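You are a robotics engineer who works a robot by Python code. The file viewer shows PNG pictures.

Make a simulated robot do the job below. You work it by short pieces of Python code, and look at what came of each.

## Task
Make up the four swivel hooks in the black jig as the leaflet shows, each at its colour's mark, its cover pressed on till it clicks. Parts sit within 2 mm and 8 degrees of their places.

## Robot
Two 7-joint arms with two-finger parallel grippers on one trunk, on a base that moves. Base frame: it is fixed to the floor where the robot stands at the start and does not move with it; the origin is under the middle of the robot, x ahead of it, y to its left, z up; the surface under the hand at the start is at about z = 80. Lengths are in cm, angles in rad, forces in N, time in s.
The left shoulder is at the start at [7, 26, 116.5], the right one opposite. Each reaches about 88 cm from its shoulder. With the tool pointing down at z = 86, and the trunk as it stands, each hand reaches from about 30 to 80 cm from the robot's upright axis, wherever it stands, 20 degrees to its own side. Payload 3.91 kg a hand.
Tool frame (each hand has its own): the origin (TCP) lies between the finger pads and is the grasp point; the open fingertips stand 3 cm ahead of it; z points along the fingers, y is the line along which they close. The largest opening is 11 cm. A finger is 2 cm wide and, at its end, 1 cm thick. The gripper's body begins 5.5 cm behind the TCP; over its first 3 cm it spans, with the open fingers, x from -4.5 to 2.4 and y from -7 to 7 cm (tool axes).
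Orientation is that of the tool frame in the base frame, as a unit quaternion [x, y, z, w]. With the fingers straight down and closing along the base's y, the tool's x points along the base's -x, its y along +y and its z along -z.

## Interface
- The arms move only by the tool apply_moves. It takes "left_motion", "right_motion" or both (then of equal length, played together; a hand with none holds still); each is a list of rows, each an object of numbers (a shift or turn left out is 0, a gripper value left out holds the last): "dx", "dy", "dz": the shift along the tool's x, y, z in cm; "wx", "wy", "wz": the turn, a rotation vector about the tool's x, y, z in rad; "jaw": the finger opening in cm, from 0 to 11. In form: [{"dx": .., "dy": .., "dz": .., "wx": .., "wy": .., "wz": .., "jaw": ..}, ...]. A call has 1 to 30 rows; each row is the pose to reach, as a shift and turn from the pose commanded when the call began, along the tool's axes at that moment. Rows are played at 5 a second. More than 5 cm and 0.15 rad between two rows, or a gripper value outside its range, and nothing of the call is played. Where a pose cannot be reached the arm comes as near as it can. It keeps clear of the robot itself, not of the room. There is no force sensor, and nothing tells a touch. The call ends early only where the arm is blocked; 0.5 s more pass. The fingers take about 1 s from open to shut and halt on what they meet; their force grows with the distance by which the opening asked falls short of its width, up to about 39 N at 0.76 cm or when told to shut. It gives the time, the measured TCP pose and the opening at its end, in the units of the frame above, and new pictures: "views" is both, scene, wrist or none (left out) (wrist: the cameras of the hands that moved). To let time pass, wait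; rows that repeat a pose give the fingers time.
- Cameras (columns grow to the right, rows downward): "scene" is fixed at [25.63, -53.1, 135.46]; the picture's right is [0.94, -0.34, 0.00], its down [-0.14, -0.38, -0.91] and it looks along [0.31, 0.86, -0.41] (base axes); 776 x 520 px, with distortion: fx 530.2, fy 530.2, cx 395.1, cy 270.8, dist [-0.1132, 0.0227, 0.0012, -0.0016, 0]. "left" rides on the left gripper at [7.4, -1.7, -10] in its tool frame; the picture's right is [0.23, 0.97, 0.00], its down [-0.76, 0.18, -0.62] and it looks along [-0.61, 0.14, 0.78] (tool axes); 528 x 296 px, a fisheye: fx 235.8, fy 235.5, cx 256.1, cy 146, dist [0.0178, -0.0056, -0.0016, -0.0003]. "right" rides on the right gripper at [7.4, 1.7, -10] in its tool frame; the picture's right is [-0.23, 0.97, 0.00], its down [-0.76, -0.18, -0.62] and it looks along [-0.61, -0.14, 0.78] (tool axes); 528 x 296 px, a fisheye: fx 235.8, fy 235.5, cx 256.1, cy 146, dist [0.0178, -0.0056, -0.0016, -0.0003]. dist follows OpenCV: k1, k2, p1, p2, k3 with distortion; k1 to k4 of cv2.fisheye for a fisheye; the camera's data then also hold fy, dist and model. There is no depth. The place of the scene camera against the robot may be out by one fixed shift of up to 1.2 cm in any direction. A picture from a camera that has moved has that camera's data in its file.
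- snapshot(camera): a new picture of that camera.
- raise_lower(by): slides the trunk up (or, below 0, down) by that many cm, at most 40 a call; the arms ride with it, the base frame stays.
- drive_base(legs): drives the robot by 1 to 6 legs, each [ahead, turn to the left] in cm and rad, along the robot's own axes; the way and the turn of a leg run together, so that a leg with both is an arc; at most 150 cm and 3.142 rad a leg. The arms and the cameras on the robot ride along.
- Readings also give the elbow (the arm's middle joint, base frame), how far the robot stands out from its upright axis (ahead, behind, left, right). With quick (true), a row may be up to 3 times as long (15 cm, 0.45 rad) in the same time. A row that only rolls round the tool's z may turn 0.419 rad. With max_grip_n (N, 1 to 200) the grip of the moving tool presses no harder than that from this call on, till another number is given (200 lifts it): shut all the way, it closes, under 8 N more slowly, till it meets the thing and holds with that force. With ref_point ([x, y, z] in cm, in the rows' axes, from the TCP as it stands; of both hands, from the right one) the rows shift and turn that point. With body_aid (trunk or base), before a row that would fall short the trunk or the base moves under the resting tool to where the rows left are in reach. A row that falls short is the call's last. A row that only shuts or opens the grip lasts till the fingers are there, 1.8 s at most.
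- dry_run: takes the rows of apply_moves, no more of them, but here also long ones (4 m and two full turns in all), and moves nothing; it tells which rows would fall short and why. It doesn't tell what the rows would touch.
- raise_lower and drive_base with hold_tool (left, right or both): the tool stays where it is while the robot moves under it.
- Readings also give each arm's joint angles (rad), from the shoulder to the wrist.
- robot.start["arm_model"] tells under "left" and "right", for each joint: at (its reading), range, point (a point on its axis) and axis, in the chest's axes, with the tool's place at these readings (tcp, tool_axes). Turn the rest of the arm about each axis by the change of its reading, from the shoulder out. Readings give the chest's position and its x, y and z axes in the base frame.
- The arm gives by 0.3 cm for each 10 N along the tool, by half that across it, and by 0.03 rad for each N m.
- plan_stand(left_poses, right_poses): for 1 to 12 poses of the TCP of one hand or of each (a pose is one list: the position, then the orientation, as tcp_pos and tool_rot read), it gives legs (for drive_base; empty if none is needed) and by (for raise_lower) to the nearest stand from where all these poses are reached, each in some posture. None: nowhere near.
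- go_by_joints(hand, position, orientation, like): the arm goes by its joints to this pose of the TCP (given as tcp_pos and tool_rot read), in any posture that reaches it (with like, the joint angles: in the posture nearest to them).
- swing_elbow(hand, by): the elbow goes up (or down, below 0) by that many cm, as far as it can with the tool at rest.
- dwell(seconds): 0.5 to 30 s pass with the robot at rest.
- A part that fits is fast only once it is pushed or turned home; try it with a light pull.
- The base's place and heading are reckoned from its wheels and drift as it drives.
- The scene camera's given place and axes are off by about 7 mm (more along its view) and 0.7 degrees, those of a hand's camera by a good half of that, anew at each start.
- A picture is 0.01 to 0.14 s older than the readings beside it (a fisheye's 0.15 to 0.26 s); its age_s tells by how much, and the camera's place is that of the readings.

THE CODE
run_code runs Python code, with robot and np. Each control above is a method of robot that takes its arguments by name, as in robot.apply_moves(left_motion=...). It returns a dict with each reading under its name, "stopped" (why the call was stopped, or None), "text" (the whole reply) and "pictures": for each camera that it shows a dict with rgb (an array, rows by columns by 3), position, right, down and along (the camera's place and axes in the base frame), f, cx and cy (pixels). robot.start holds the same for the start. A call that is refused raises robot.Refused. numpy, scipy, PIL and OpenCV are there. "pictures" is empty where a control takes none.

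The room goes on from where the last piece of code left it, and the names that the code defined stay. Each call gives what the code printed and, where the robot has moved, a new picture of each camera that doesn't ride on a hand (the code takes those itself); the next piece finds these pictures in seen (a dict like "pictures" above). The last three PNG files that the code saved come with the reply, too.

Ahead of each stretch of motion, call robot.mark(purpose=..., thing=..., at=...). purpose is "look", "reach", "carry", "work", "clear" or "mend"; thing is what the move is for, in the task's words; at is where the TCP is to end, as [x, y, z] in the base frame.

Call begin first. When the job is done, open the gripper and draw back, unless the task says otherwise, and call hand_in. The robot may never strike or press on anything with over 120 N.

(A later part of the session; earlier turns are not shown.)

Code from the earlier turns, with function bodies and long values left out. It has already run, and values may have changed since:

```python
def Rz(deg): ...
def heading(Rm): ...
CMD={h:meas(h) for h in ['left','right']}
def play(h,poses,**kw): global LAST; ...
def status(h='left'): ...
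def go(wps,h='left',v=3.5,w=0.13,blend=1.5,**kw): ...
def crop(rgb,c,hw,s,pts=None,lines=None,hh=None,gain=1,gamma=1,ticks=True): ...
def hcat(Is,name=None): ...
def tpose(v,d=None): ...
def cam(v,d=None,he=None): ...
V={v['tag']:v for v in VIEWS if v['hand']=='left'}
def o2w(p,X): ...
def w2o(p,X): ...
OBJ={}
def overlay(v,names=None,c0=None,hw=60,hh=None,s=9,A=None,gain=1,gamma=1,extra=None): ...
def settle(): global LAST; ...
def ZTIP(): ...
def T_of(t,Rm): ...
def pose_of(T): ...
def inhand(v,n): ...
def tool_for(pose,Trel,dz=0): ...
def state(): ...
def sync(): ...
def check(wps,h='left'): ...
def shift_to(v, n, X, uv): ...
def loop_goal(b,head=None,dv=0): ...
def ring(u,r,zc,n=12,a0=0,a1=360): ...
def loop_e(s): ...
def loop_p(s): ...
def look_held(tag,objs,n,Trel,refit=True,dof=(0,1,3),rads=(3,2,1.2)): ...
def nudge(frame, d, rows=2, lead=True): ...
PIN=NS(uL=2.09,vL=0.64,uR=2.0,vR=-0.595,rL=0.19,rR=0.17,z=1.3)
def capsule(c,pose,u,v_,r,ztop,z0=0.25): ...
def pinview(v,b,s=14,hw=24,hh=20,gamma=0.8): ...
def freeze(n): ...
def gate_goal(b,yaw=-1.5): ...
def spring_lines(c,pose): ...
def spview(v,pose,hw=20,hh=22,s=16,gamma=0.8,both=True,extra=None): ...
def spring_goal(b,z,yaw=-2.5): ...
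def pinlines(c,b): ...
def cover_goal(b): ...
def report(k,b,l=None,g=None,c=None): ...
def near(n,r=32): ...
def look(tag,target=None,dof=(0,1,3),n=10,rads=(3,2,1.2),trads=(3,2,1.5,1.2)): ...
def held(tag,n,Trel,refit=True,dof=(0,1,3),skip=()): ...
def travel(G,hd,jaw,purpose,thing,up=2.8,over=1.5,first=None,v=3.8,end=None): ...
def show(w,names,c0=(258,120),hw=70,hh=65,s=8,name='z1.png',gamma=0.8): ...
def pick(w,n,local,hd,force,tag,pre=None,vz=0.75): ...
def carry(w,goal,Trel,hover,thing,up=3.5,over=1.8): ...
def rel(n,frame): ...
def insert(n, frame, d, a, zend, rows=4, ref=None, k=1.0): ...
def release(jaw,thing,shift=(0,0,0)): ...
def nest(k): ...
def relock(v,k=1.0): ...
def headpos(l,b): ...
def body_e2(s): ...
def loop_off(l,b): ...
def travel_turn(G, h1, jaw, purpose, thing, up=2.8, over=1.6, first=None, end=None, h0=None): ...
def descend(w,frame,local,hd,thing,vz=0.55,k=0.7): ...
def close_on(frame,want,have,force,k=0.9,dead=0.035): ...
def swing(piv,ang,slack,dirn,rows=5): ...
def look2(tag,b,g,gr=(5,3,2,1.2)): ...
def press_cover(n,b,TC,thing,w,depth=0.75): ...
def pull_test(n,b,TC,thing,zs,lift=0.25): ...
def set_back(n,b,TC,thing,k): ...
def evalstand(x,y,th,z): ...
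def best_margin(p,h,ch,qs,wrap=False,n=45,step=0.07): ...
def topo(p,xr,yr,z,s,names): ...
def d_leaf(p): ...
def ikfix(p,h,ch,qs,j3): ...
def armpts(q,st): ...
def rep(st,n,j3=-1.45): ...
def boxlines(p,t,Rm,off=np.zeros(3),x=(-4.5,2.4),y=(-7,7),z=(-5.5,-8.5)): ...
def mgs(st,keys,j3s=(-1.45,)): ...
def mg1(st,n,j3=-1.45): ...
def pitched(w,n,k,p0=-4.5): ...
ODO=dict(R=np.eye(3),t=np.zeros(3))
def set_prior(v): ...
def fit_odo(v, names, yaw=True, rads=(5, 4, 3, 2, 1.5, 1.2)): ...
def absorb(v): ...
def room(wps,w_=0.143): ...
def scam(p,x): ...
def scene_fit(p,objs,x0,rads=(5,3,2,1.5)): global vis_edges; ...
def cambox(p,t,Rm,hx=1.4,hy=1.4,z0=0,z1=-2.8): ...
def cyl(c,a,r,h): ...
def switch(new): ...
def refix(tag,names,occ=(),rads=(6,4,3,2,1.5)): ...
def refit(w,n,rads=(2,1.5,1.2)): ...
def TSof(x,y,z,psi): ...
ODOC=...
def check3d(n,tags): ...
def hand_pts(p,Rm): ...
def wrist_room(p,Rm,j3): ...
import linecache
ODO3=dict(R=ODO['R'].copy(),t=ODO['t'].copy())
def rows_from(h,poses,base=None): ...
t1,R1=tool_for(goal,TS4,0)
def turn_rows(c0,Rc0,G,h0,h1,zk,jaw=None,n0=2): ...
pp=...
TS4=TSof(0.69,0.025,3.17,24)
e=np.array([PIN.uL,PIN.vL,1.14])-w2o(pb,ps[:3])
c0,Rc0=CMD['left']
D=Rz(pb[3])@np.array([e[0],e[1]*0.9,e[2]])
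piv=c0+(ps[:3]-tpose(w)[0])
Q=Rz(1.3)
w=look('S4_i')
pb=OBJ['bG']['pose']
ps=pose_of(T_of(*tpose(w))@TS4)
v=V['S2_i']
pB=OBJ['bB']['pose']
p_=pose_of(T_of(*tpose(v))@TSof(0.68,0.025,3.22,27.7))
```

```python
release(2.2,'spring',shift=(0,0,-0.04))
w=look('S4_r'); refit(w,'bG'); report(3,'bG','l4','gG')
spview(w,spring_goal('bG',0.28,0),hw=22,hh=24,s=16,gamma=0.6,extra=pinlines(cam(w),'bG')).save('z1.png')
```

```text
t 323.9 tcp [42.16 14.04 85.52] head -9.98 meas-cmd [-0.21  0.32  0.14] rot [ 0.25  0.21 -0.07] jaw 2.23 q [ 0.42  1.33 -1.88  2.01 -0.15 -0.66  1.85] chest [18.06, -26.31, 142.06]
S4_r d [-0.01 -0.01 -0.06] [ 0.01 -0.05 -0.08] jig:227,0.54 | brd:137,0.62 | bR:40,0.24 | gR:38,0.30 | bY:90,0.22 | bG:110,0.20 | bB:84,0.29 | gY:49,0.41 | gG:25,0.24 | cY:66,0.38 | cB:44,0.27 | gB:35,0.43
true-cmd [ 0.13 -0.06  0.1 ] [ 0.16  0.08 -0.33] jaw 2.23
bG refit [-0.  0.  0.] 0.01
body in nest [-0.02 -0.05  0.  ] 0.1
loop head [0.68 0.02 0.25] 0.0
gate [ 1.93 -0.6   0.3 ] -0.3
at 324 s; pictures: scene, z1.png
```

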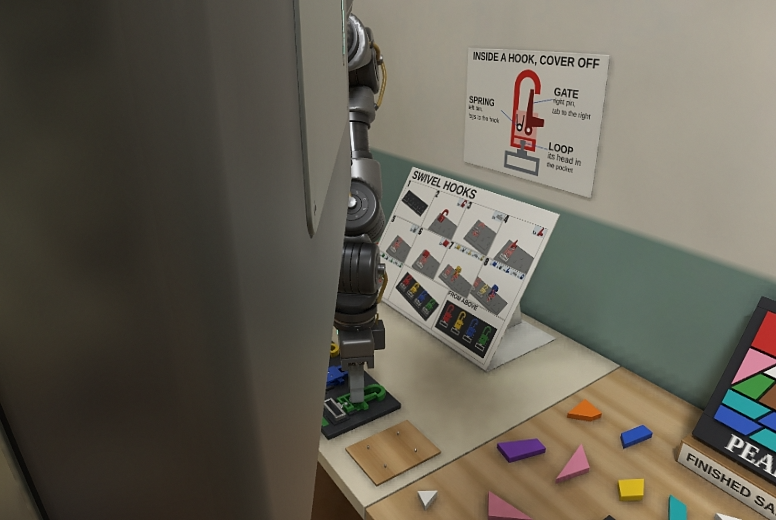

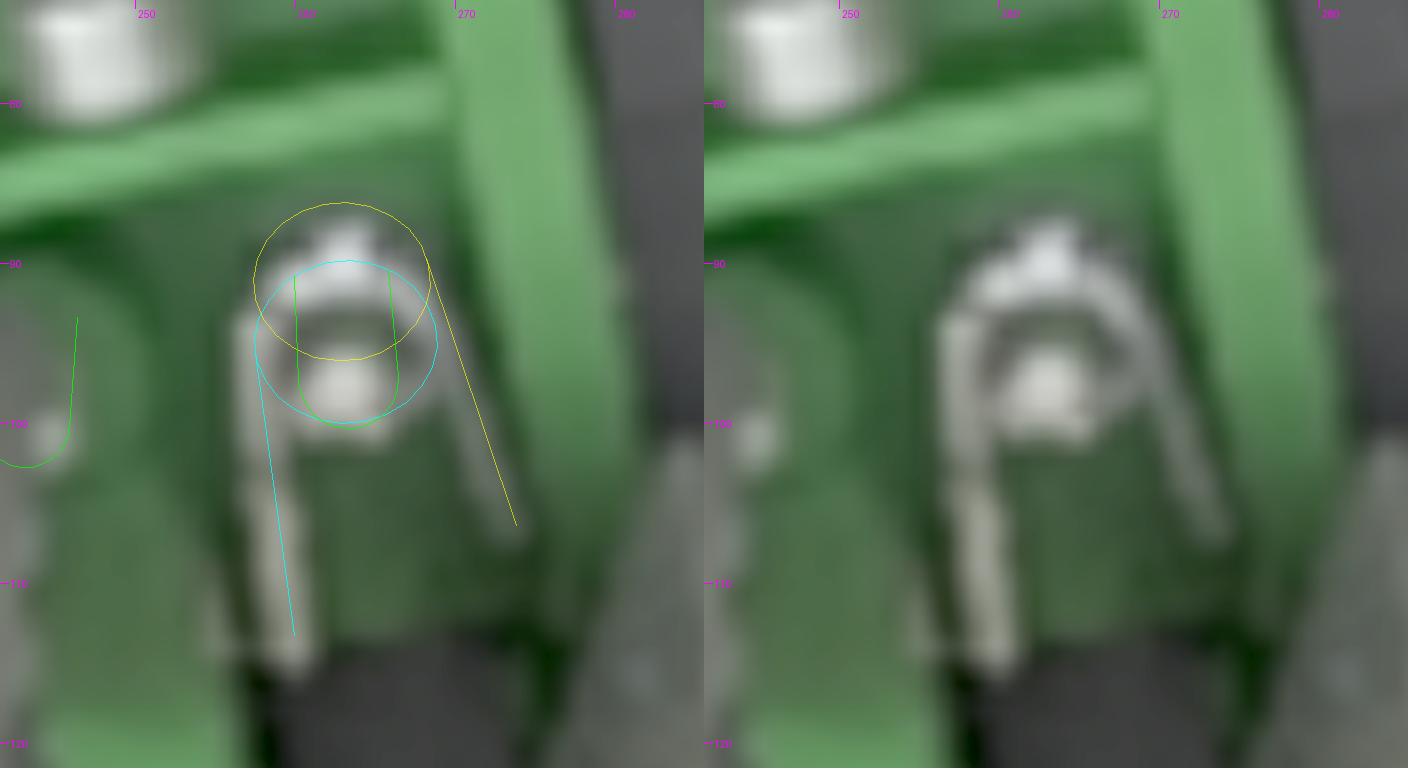

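```python
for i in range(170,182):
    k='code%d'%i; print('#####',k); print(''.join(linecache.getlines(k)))
print(OBJ['cG'])
```

```text
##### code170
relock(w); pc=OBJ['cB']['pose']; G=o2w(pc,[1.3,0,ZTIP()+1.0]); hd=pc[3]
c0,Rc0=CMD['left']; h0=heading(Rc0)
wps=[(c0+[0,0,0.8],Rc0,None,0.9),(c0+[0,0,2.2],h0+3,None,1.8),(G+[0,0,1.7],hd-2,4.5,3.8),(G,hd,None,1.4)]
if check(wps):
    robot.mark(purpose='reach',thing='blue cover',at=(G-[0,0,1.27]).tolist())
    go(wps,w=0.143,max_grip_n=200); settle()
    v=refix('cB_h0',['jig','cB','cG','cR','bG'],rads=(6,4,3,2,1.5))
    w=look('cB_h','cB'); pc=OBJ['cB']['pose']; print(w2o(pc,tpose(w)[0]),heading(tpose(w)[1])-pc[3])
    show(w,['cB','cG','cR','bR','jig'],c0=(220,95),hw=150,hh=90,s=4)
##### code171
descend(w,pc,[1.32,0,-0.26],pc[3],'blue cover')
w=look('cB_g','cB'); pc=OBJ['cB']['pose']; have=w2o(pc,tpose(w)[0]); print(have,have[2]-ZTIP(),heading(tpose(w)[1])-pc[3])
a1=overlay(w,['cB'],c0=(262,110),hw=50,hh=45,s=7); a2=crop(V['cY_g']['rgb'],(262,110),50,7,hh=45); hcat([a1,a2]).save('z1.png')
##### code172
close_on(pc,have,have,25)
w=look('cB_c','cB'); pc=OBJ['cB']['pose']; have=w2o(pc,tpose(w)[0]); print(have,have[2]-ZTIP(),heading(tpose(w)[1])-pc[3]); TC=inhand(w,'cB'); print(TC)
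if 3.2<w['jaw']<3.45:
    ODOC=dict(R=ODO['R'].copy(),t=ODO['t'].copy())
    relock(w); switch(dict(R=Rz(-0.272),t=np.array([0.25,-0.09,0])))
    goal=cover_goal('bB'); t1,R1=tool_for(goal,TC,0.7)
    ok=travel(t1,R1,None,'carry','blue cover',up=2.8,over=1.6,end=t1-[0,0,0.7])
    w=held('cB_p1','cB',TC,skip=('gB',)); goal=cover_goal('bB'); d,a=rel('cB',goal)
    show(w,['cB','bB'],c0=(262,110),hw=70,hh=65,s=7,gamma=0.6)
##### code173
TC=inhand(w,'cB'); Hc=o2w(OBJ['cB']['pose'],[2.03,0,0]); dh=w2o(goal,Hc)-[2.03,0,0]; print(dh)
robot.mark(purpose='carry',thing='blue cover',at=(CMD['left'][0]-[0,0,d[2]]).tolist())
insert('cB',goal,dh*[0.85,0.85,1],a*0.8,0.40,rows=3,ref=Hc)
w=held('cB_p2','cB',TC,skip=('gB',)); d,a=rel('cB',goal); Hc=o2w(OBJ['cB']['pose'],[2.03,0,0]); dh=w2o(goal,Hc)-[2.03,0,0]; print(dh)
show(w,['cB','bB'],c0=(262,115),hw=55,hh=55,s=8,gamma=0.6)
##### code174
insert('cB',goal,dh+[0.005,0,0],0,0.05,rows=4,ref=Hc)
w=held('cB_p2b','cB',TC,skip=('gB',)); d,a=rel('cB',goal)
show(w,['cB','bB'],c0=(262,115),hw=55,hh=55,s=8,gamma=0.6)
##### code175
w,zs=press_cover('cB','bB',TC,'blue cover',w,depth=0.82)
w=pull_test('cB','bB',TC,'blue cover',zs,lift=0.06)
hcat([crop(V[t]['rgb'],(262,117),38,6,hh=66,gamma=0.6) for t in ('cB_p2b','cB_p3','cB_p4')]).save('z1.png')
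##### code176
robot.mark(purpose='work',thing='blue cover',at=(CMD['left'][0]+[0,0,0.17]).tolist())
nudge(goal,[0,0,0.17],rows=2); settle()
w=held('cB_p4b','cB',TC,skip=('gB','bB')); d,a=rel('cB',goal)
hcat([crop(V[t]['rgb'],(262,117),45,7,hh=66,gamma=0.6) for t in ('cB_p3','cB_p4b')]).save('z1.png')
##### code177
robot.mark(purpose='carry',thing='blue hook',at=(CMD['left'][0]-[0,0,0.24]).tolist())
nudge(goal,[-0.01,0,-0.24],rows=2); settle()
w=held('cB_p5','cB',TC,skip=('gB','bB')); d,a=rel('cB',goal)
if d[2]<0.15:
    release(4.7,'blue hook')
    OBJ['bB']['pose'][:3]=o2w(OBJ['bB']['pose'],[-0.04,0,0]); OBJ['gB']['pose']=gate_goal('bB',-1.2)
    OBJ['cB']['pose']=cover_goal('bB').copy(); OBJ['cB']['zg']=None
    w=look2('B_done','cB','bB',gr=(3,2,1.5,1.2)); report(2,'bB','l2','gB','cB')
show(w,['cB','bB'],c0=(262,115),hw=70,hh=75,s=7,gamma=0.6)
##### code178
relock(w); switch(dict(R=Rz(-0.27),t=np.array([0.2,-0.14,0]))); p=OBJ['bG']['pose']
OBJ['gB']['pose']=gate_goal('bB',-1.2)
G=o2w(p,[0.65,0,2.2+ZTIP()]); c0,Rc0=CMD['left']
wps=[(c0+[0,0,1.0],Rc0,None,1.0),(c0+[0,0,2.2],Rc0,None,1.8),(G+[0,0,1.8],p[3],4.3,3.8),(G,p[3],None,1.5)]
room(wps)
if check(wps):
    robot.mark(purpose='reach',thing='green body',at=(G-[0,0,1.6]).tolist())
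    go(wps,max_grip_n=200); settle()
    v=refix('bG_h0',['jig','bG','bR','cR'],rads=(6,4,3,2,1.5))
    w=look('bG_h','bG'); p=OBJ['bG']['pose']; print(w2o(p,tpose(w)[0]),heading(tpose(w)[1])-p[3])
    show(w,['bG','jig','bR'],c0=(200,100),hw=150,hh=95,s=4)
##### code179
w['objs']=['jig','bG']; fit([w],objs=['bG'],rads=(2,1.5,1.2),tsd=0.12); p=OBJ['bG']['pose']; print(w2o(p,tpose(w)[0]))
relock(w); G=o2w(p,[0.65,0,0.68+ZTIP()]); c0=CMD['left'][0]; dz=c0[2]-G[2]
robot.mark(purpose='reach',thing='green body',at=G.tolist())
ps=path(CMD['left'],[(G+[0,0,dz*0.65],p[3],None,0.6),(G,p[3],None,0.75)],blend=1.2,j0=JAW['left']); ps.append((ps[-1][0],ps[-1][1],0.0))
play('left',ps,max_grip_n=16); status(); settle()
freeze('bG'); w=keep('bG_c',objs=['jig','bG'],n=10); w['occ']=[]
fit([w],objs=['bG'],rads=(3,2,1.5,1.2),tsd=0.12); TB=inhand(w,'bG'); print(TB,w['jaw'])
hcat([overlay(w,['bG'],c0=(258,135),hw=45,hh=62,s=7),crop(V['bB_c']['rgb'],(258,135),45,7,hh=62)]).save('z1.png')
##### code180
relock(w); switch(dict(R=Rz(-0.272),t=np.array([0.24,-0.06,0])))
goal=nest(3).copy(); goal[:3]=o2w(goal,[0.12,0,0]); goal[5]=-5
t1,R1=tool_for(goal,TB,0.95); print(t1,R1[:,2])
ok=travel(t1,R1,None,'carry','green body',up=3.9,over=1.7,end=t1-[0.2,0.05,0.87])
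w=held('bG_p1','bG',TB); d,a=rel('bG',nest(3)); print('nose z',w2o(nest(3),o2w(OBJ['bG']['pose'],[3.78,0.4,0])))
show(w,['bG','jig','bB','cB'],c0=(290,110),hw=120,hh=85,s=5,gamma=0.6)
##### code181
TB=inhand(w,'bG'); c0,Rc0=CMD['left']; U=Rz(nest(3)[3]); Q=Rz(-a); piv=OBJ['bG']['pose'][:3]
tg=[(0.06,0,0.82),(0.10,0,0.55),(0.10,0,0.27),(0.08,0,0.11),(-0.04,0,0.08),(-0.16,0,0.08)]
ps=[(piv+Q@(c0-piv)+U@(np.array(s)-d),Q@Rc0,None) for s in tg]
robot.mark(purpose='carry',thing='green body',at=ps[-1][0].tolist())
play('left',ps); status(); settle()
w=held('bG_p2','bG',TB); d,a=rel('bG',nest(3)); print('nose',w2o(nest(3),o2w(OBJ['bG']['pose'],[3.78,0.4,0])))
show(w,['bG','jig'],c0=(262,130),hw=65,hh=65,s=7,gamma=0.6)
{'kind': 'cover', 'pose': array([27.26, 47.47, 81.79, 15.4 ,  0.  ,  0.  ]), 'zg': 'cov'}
at 324 s; pictures: none, as the robot has not moved
```

```python
absorb(w); relock(w); ODO3=dict(R=ODO['R'].copy(),t=ODO['t'].copy()); switch(ODOC)
pc=OBJ['cG']['pose']; G=o2w(pc,[1.3,0,ZTIP()+1.0]); hd=pc[3]
c0,Rc0=CMD['left']; h0=heading(Rc0)
wps=[(c0+[0,0,0.8],Rc0,None,0.9),(c0+[0,0,2.2],h0+3,None,1.8),(G+[0,0,1.7],hd-2,4.5,3.8),(G,hd,None,1.4)]
room(wps)
if check(wps):
    robot.mark(purpose='reach',thing='green cover',at=(G-[0,0,1.27]).tolist())
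    go(wps,w=0.143,max_grip_n=200); settle()
    v=refix('cG_h0',['jig','cG','cR','bR'],rads=(6,4,3,2,1.5))
    w=look('cG_h','cG'); pc=OBJ['cG']['pose']; print(w2o(pc,tpose(w)[0]),heading(tpose(w)[1])-pc[3])
    show(w,['cG','cR','bR','jig'],c0=(220,95),hw=150,hh=90,s=4)
```

```text
ODO [ 0.23 -0.04  0.  ] -0.30136211578732547
leaflet [25.5 25.9 26.3 26.7 27.  27.2 26.8 26.6] min 22.1 wall min 40.1
t 327.9 tcp [28.11 48.2  85.78] head 15.74 meas-cmd [-0.4   0.39  0.11] rot [ 0.26 -0.2   0.34] jaw 4.52 q [-0.34  1.23 -2.02  0.85  0.77  0.19  2.52] chest [18.06, -26.3, 142.06]
odo fit [ 0.02  0.04 -0.07] [0. 0. 0.] [('jig', 269), ('cG', 86), ('cR', 82), ('bR', 61)]
ODO [ 0.21 -0.15  0.  ] -0.26612012082398756
cG_h d [-0.   -0.02 -0.09] [-0.01  0.    0.08] jig:228,0.40 | bR:55,0.77 | gR:21,0.23 | cR:83,0.24 | bY:71,0.54 | gY:26,0.27 | cY:70,0.86
true-cmd [ 0.11  0.05 -0.04] [ 0.28 -0.13  0.2 ] jaw 4.52
cG [27.26 47.47 81.79 14.98  0.    0.  ] moved [ 0. -0.  0.] -0.42 edges 85 / 92
[1.42 0.03 3.84] 0.6211772800192303
at 328 s; pictures: scene, z1.png
```

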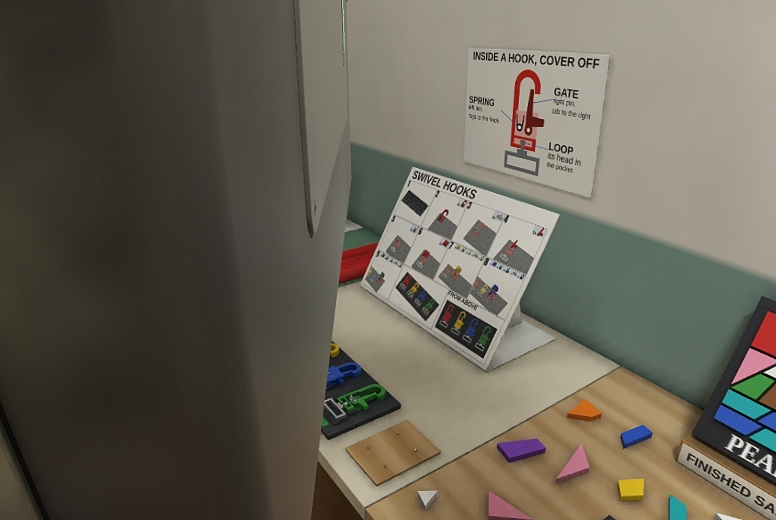

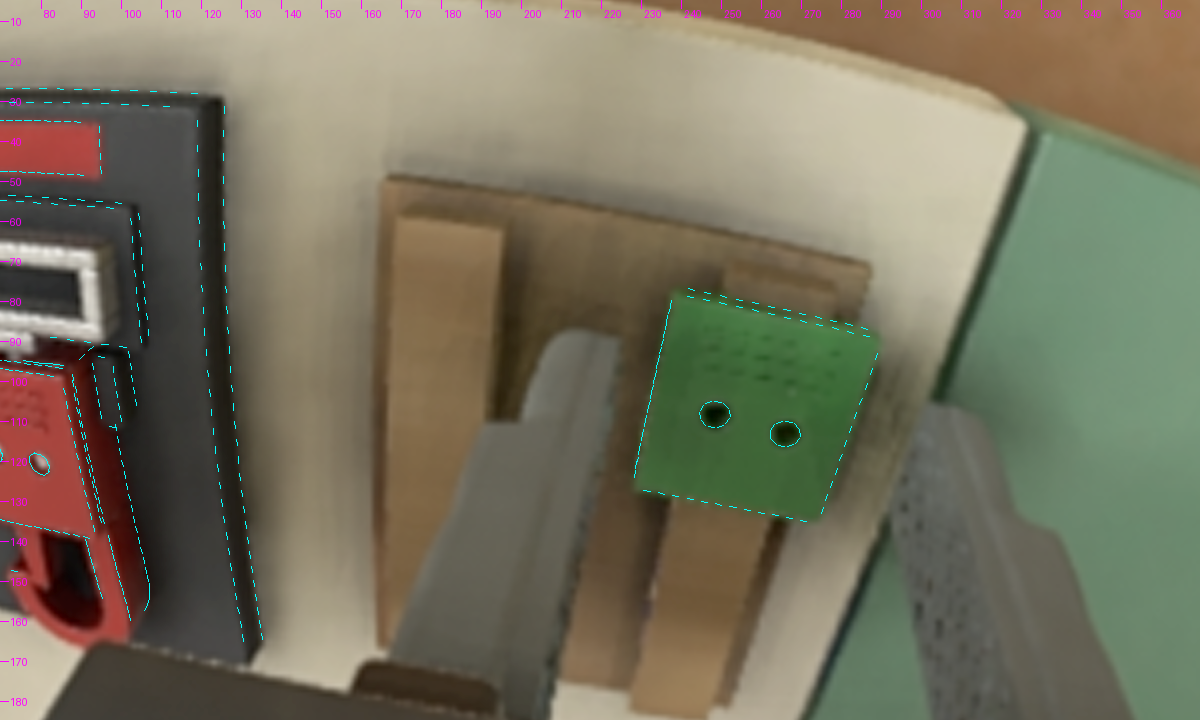

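```python
descend(w,pc,[1.32,0,-0.26],pc[3],'green cover')
w=look('cG_g','cG'); pc=OBJ['cG']['pose']; have=w2o(pc,tpose(w)[0]); print(have,have[2]-ZTIP(),heading(tpose(w)[1])-pc[3])
print([ (t,V[t]['traw'][2].round(2),tpose(V[t])[0][2].round(2)) for t in ('cB_g','cB_c','cG_g')])
a1=overlay(w,['cG'],c0=(262,110),hw=50,hh=45,s=7); a2=crop(V['cB_g']['rgb'],(262,110),50,7,hh=45); hcat([a1,a2]).save('z1.png')
```

```text
t 329.7 tcp [28.01 48.13 84.57] head 15.29 meas-cmd [-0.53  0.32  0.16] rot [-0.24  0.08  0.31] jaw 4.52 q [-0.36  1.19 -1.99  0.77  0.77  0.22  2.54] chest [18.05, -26.3, 142.06]
cG_g d [ 0.03  0.02 -0.12] [ 0.05  0.04 -0.02] jig:201,0.39 | bR:34,0.76 | gR:5,0.09 | cR:81,0.25 | bY:43,0.96 | bB:4,0.55 | gY:21,0.35 | cY:67,0.94
true-cmd [-0.03  0.    0.01] [-0.17  0.09  0.09] jaw 4.52
cG [27.28 47.46 81.79 14.96  0.    0.  ] moved [ 0.02 -0.01  0.  ] -0.02 edges 88 / 92
[1.27 0.02 2.63] -0.2456786477083268 0.1060339203897609
[('cB_g', np.float64(84.52), np.float64(84.42)), ('cB_c', np.float64(84.47), np.float64(84.38)), ('cG_g', np.float64(84.54), np.float64(84.42))]
at 330 s; pictures: scene, z1.png
```

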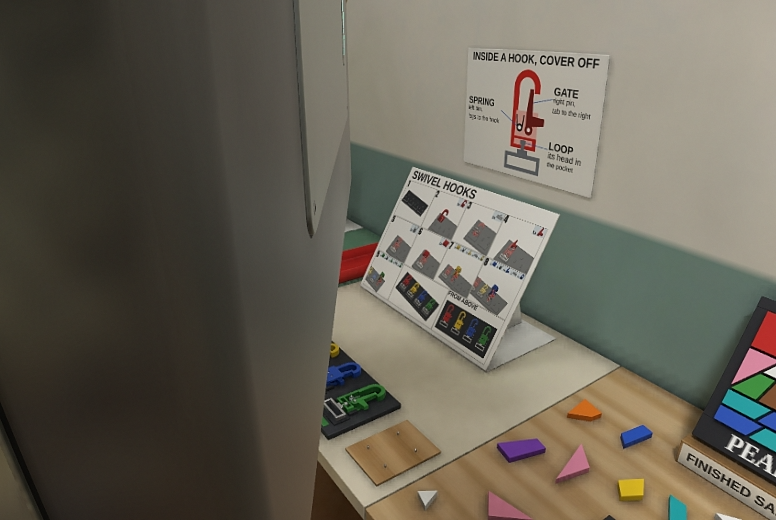

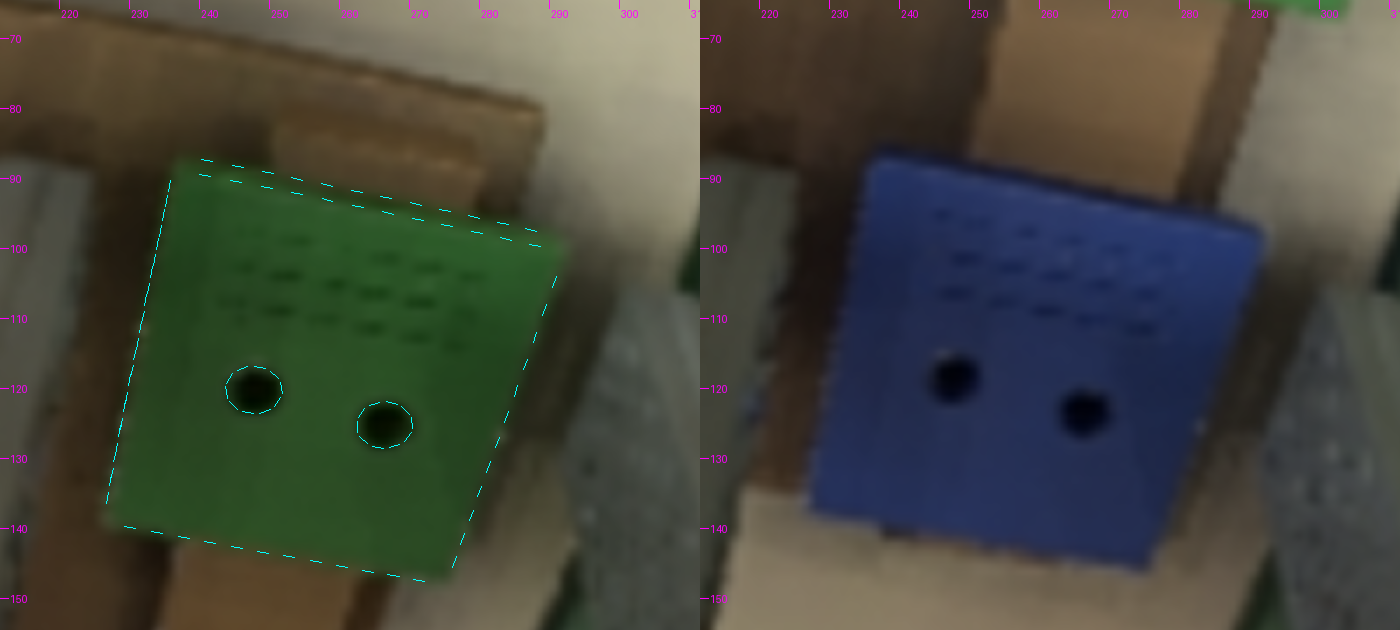

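```python
close_on(pc,have,have,25)
w=look('cG_c','cG'); pc=OBJ['cG']['pose']; have=w2o(pc,tpose(w)[0]); print(have,have[2]-ZTIP(),heading(tpose(w)[1])-pc[3]); TC=inhand(w,'cG'); print(TC)
if 3.2<w['jaw']<3.45:
    relock(w); absorb(w); switch(dict(R=Rz(-0.25),t=np.array([0.24,-0.1,0])))
    goal=cover_goal('bG'); t1,R1=tool_for(goal,TC,0.7)
    ok=travel(t1,R1,None,'carry','green cover',up=2.8,over=1.6,end=t1-[0,0,0.7])
    refix('cG_p0',['jig','brd','bB','cB'],occ=['bG','gG','l4'],rads=(5,4,3,2,1.5))
    w=held('cG_p1','cG',TC,skip=('gG',)); goal=cover_goal('bG'); d,a=rel('cG',goal)
    show(w,['cG','bG'],c0=(262,110),hw=70,hh=65,s=7,gamma=0.6)
```

```text
t 331.3 tcp [28.05 48.1  84.55] head 15.29 meas-cmd [-0.49  0.29  0.14] rot [-0.24  0.08  0.31] jaw 3.3 q [-0.36  1.19 -1.99  0.77  0.77  0.22  2.54] chest [18.05, -26.29, 142.06]
cG_c d [ 0.04  0.07 -0.06] [ 0.04  0.03 -0.01] jig:202,0.35 | bR:38,0.70 | gR:5,0.35 | cR:76,0.26 | bY:45,1.00 | gY:21,0.38 | cY:67,0.91
true-cmd [-0.03 -0.02  0.03] [-0.21  0.09  0.09] jaw 3.3
cG [27.3  47.43 81.79 15.28  0.    0.  ] moved [ 0.01 -0.04  0.  ] 0.32 edges 54 / 60
[1.26 0.03 2.64] -0.2309907012035768 -0.20373797249355086
[[-1.    0.    0.    1.25]
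 [ 0.    1.   -0.   -0.02]
 [-0.   -0.   -1.    2.65]
 [ 0.    0.    0.    1.  ]]
ODO [ 0.25 -0.08  0.  ] -0.2720174718346307
t 335.0 tcp [40.72 13.33 85.97] head 15.29 meas-cmd [-0.33  0.31  0.11] rot [ 0.11 -0.22  0.07] jaw 3.3 q [ 0.36  1.33 -1.85  2.05 -0.1  -0.7   2.26] chest [18.02, -26.28, 142.06]
odo fit [-0.    0.05 -0.05] [ 0.  0. -0.] [('jig', 461), ('brd', 110), ('bB', 33), ('cB', 55)]
ODO [ 0.23 -0.05  0.  ] -0.2519260191449405
cG_p1 d [ 0.   -0.02 -0.06] [ 0.1  -0.02 -0.02] jig:377,0.28 | brd:110,0.24 | bR:71,0.34 | gR:35,0.09 | cR:58,0.18 | bY:75,0.33 | bG:117,0.49 | bB:26,0.47 | gY:47,0.31 | cY:67,0.57 | cB:56,0.48
true-cmd [-0.09  0.09 -0.01] [ 0.22 -0.2  -0.19] jaw 3.3
slip in grip [-0.01  0.02 -0.  ] [-0.3  0.   0. ] edges 47 / 60
cG offset from goal [-0.06  0.13  0.69] yaw -0.49 tilt [ 0.16 -0.25]
at 336 s; pictures: scene, z1.png
```

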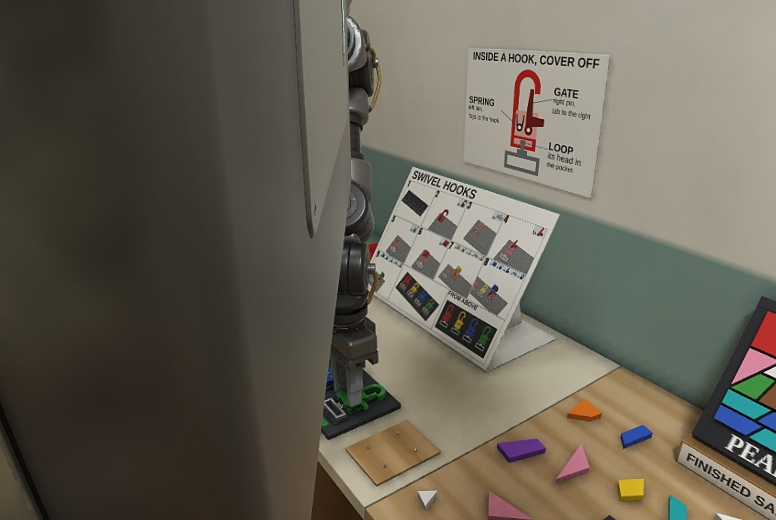

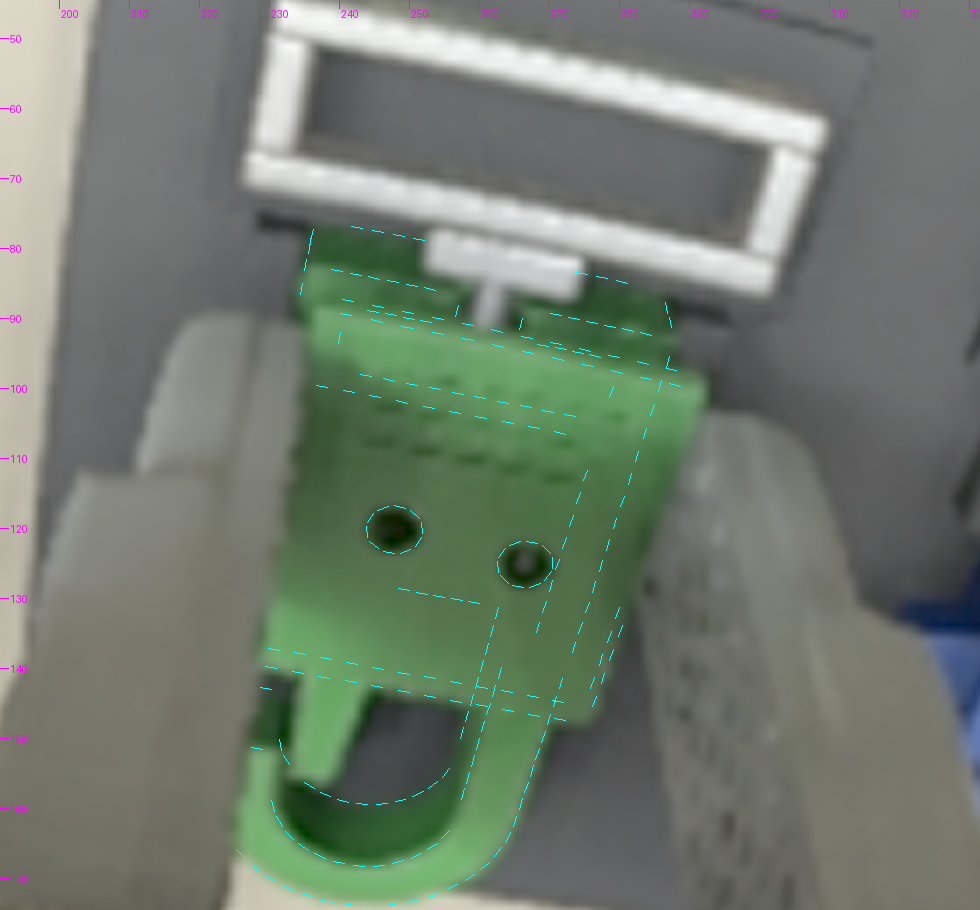

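```python
TC=inhand(w,'cG'); Hc=o2w(OBJ['cG']['pose'],[2.03,0,0]); dh=w2o(goal,Hc)-[2.03,0,0]; print(dh)
robot.mark(purpose='carry',thing='green cover',at=(CMD['left'][0]-[0,0,d[2]]).tolist())
insert('cG',goal,dh*[0.85,0.85,1],a*0.8,0.40,rows=3,ref=Hc)
w=held('cG_p2','cG',TC,skip=('gG',)); d,a=rel('cG',goal); Hc=o2w(OBJ['cG']['pose'],[2.03,0,0]); dh=w2o(goal,Hc)-[2.03,0,0]; print(dh)
show(w,['cG','bG'],c0=(262,115),hw=55,hh=55,s=8,gamma=0.6)
```

```text
[-0.06  0.12  0.7 ]
t 336.5 tcp [40.62 13.38 85.58] head 15.63 meas-cmd [-0.5   0.45  0.01] rot [ 0.11 -0.22  0.02] jaw 3.3 q [ 0.35  1.32 -1.85  2.04 -0.1  -0.7   2.27] chest [18.05, -26.31, 142.06]
cG_p2 d [ 0.02 -0.04 -0.02] [ 0.06 -0.05  0.09] jig:370,0.26 | brd:113,0.30 | bR:71,0.23 | gR:39,0.16 | cR:54,0.17 | bY:74,0.38 | bG:78,0.40 | bB:29,0.54 | gY:43,0.34 | cY:64,0.61 | cB:60,0.44
true-cmd [-0.15  0.15  0.  ] [ 0.21 -0.17 -0.08] jaw 3.3
slip in grip [ 0.   -0.01  0.  ] [0.16 0.   0.  ] edges 48 / 60
cG offset from goal [-0.05  0.09  0.4 ] yaw 0.18 tilt [ 0.15 -0.22]
[-0.05  0.09  0.41]
at 337 s; pictures: scene, z1.png
```

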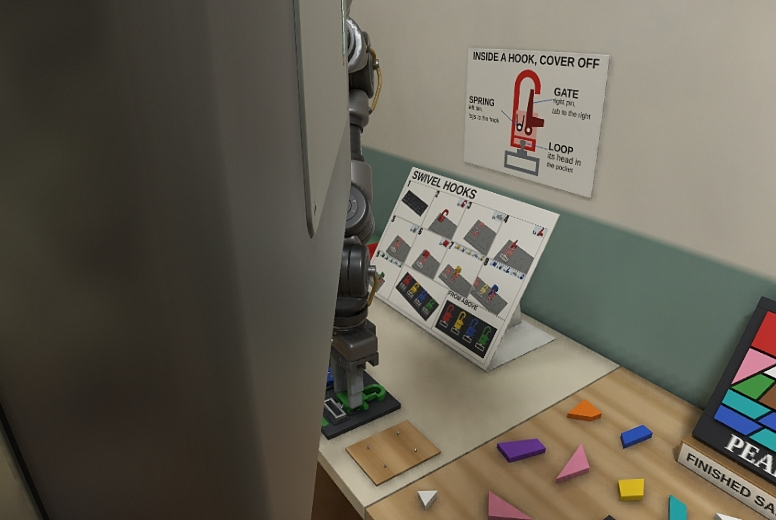

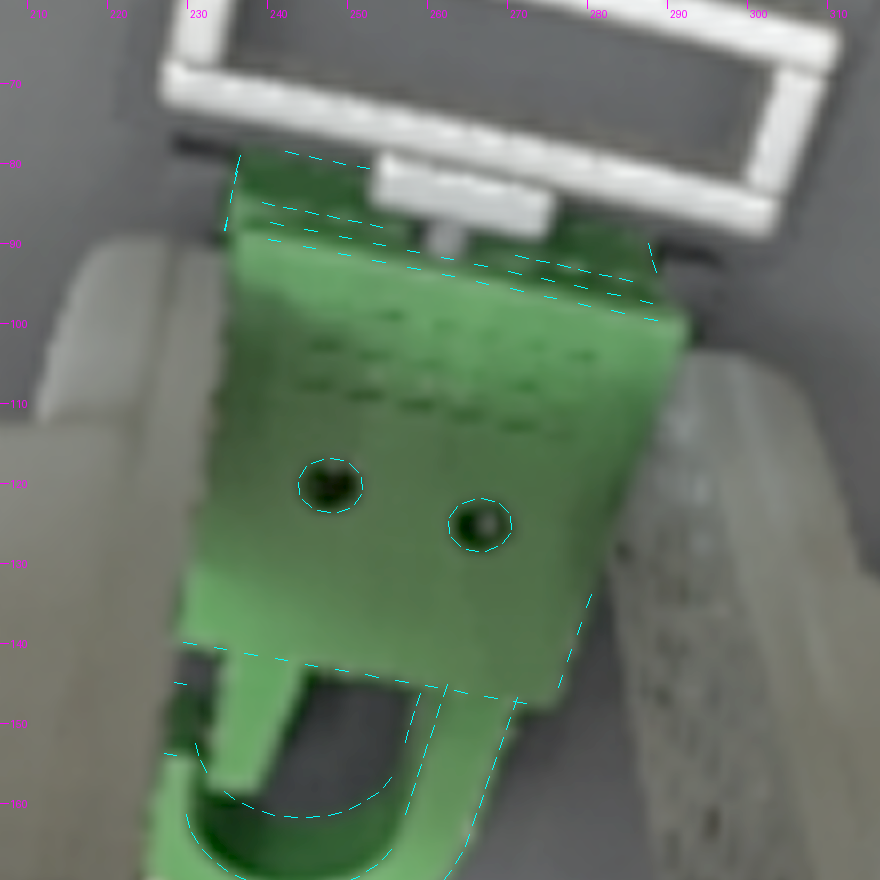

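```python
insert('cG',goal,dh*[0.9,0.9,1],0,0.05,rows=4,ref=Hc)
w=held('cG_p2b','cG',TC,skip=('gG',)); d,a=rel('cG',goal)
a1=overlay(w,['cG','bG'],c0=(262,115),hw=45,hh=55,s=7,gamma=0.6); a2=crop(V['cB_p2b']['rgb'],(262,115),45,7,hh=55,gamma=0.6); hcat([a1,a2]).save('z1.png')
```

```text
t 338.1 tcp [40.69 13.25 85.29] head 15.63 meas-cmd [-0.5   0.39  0.08] rot [ 0.11 -0.22  0.02] jaw 3.3 q [ 0.35  1.31 -1.85  2.02 -0.1  -0.69  2.27] chest [18.02, -26.33, 142.06]
cG_p2b d [ 0.05  0.01 -0.02] [ 0.05 -0.02  0.09] jig:373,0.30 | brd:113,0.30 | bR:68,0.20 | gR:37,0.15 | cR:56,0.24 | bY:70,0.27 | bG:68,0.35 | bB:29,0.64 | gY:47,0.33 | cY:65,0.54 | cB:62,0.49
true-cmd [-0.15  0.13  0.01] [ 0.17 -0.19 -0.1 ] jaw 3.3
slip in grip [ 0.01  0.01 -0.  ] [-0.04  0.    0.  ] edges 49 / 60
cG offset from goal [ 0.01 -0.    0.05] yaw -0.04 tilt [ 0.11 -0.23]
at 339 s; pictures: scene, z1.png
```

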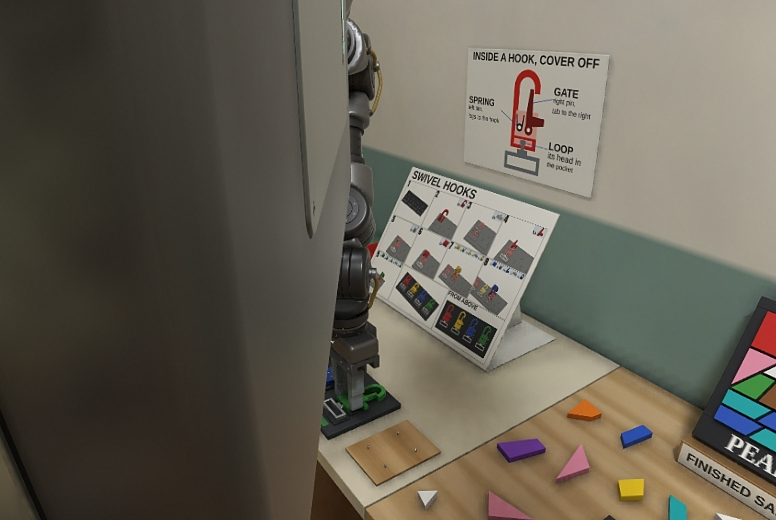

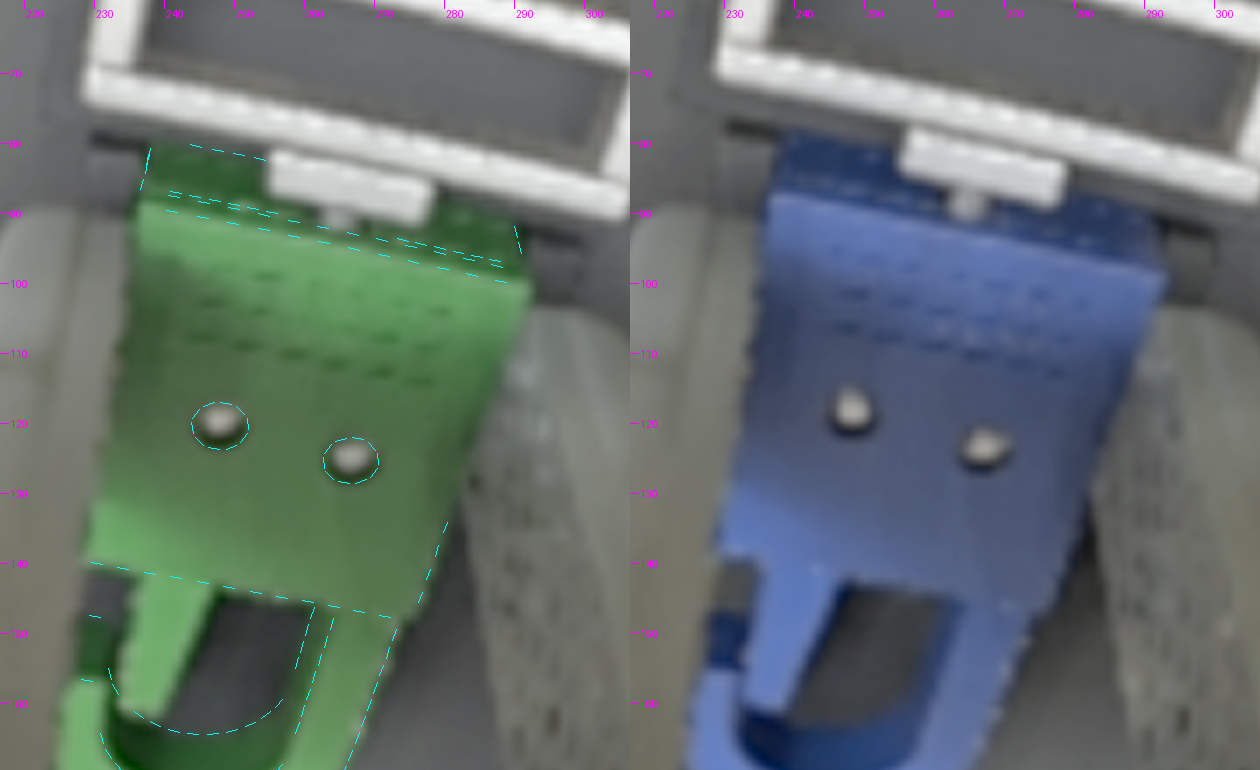

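```python
w,zs=press_cover('cG','bG',TC,'green cover',w,depth=0.82)
for t in ('cB_p2b','cB_p3','cB_p4','cB_p4b','cG_p2b','cG_p3'): print(t,V[t]['cmd'][0][2].round(2),V[t]['traw'][2].round(2),tpose(V[t])[0][2].round(2))
print(zs)
hcat([crop(V[t]['rgb'],(262,117),38,6,hh=66,gamma=0.6) for t in ('cG_p2b','cG_p3','cB_p3')]).save('z1.png')
```

```text
t 339.7 tcp [40.64 13.28 85.24] head 15.87 meas-cmd [-0.55  0.42  0.9 ] rot [ 0.58 -0.27  0.26] jaw 3.3 q [ 0.35  1.31 -1.85  2.02 -0.1  -0.7   2.27] chest [17.85, -26.35, 142.08]
cG_p3 d [ 0.06 -0.06 -0.08] [-0.01 -0.06 -0.08] jig:366,0.32 | brd:111,0.30 | bR:71,0.22 | gR:41,0.21 | cR:55,0.27 | bY:72,0.36 | bG:64,0.38 | bB:28,0.55 | gY:48,0.42 | cY:67,0.61 | cB:63,0.55
true-cmd [-0.17  0.11  0.77] [ 0.52 -0.31 -0.06] jaw 3.3
slip in grip [ 0.05  0.04 -0.  ] [-0.22  0.    0.  ] edges 43 / 50
cG offset from goal [ 0.03  0.03 -0.06] yaw -0.19 tilt [ 0.41 -0.44]
cB_p2b 85.07 85.18 85.25
cB_p3 84.29 85.16 85.17
cB_p4 85.17 85.2 85.21
cB_p4b 85.34 85.38 85.41
cG_p2b 85.21 85.24 85.22
cG_p3 84.34 85.19 85.11
85.16434100419617
at 340 s; pictures: scene, z1.png
```

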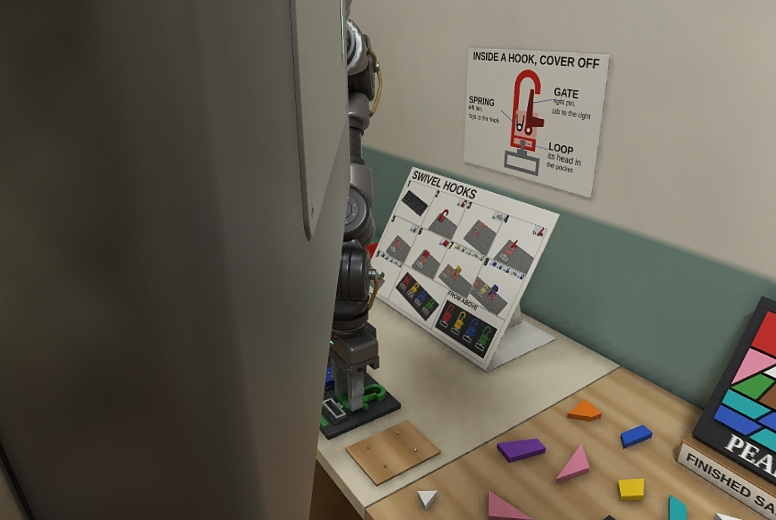

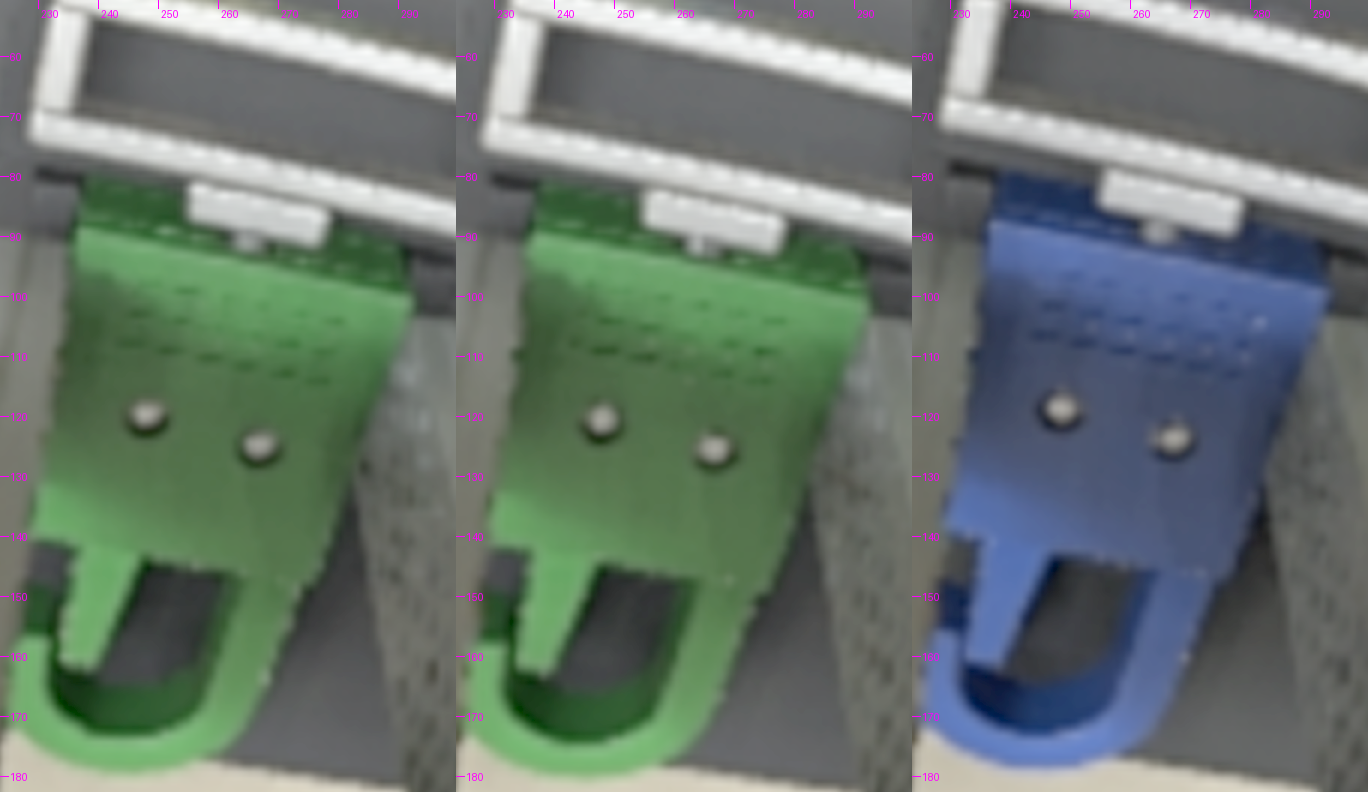

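```python
w=pull_test('cG','bG',TC,'green cover',zs,lift=0.22)
print(w['traw'][2],tpose(w)[0][2])
hcat([crop(V[t]['rgb'],(262,117),45,7,hh=66,gamma=0.6) for t in ('cG_p3','cG_p4')]).save('z1.png')
hcat([crop(V[t]['rgb'],(257,122),18,12,hh=10,gamma=0.6) for t in ('cG_p2b','cG_p3','cG_p4')]).save('z2.png')
hcat([crop(V[t]['rgb'],(257,122),18,12,hh=10,gamma=0.6) for t in ('cB_p2b','cB_p3','cB_p4b')]).save('z3.png')
```

```text
t 341.2 tcp [40.7  13.28 85.38] head 15.63 meas-cmd [-0.49  0.42 -0.  ] rot [ 0.09 -0.11  0.02] jaw 3.3 q [ 0.35  1.32 -1.85  2.03 -0.1  -0.69  2.27] chest [18.07, -26.25, 142.02]
cG_p4 d [ 0.01 -0.08  0.  ] [ 0.08 -0.04  0.01] jig:369,0.29 | brd:112,0.25 | bR:70,0.29 | gR:38,0.15 | cR:55,0.24 | bY:72,0.27 | bB:28,0.58 | gY:45,0.34 | cY:68,0.62 | cB:60,0.49
true-cmd [-0.16  0.16 -0.03] [ 0.15 -0.15 -0.09] jaw 3.3
slip in grip [ 0.08  0.03 -0.  ] [-0.01  0.    0.  ] edges 47 / 60
cG offset from goal [0.07 0.05 0.18] yaw -0.00 tilt [ 0.1  -0.18]
85.35183048062211 85.3522956919219
at 342 s; pictures: scene, z1.png, z2.png, z3.png
```

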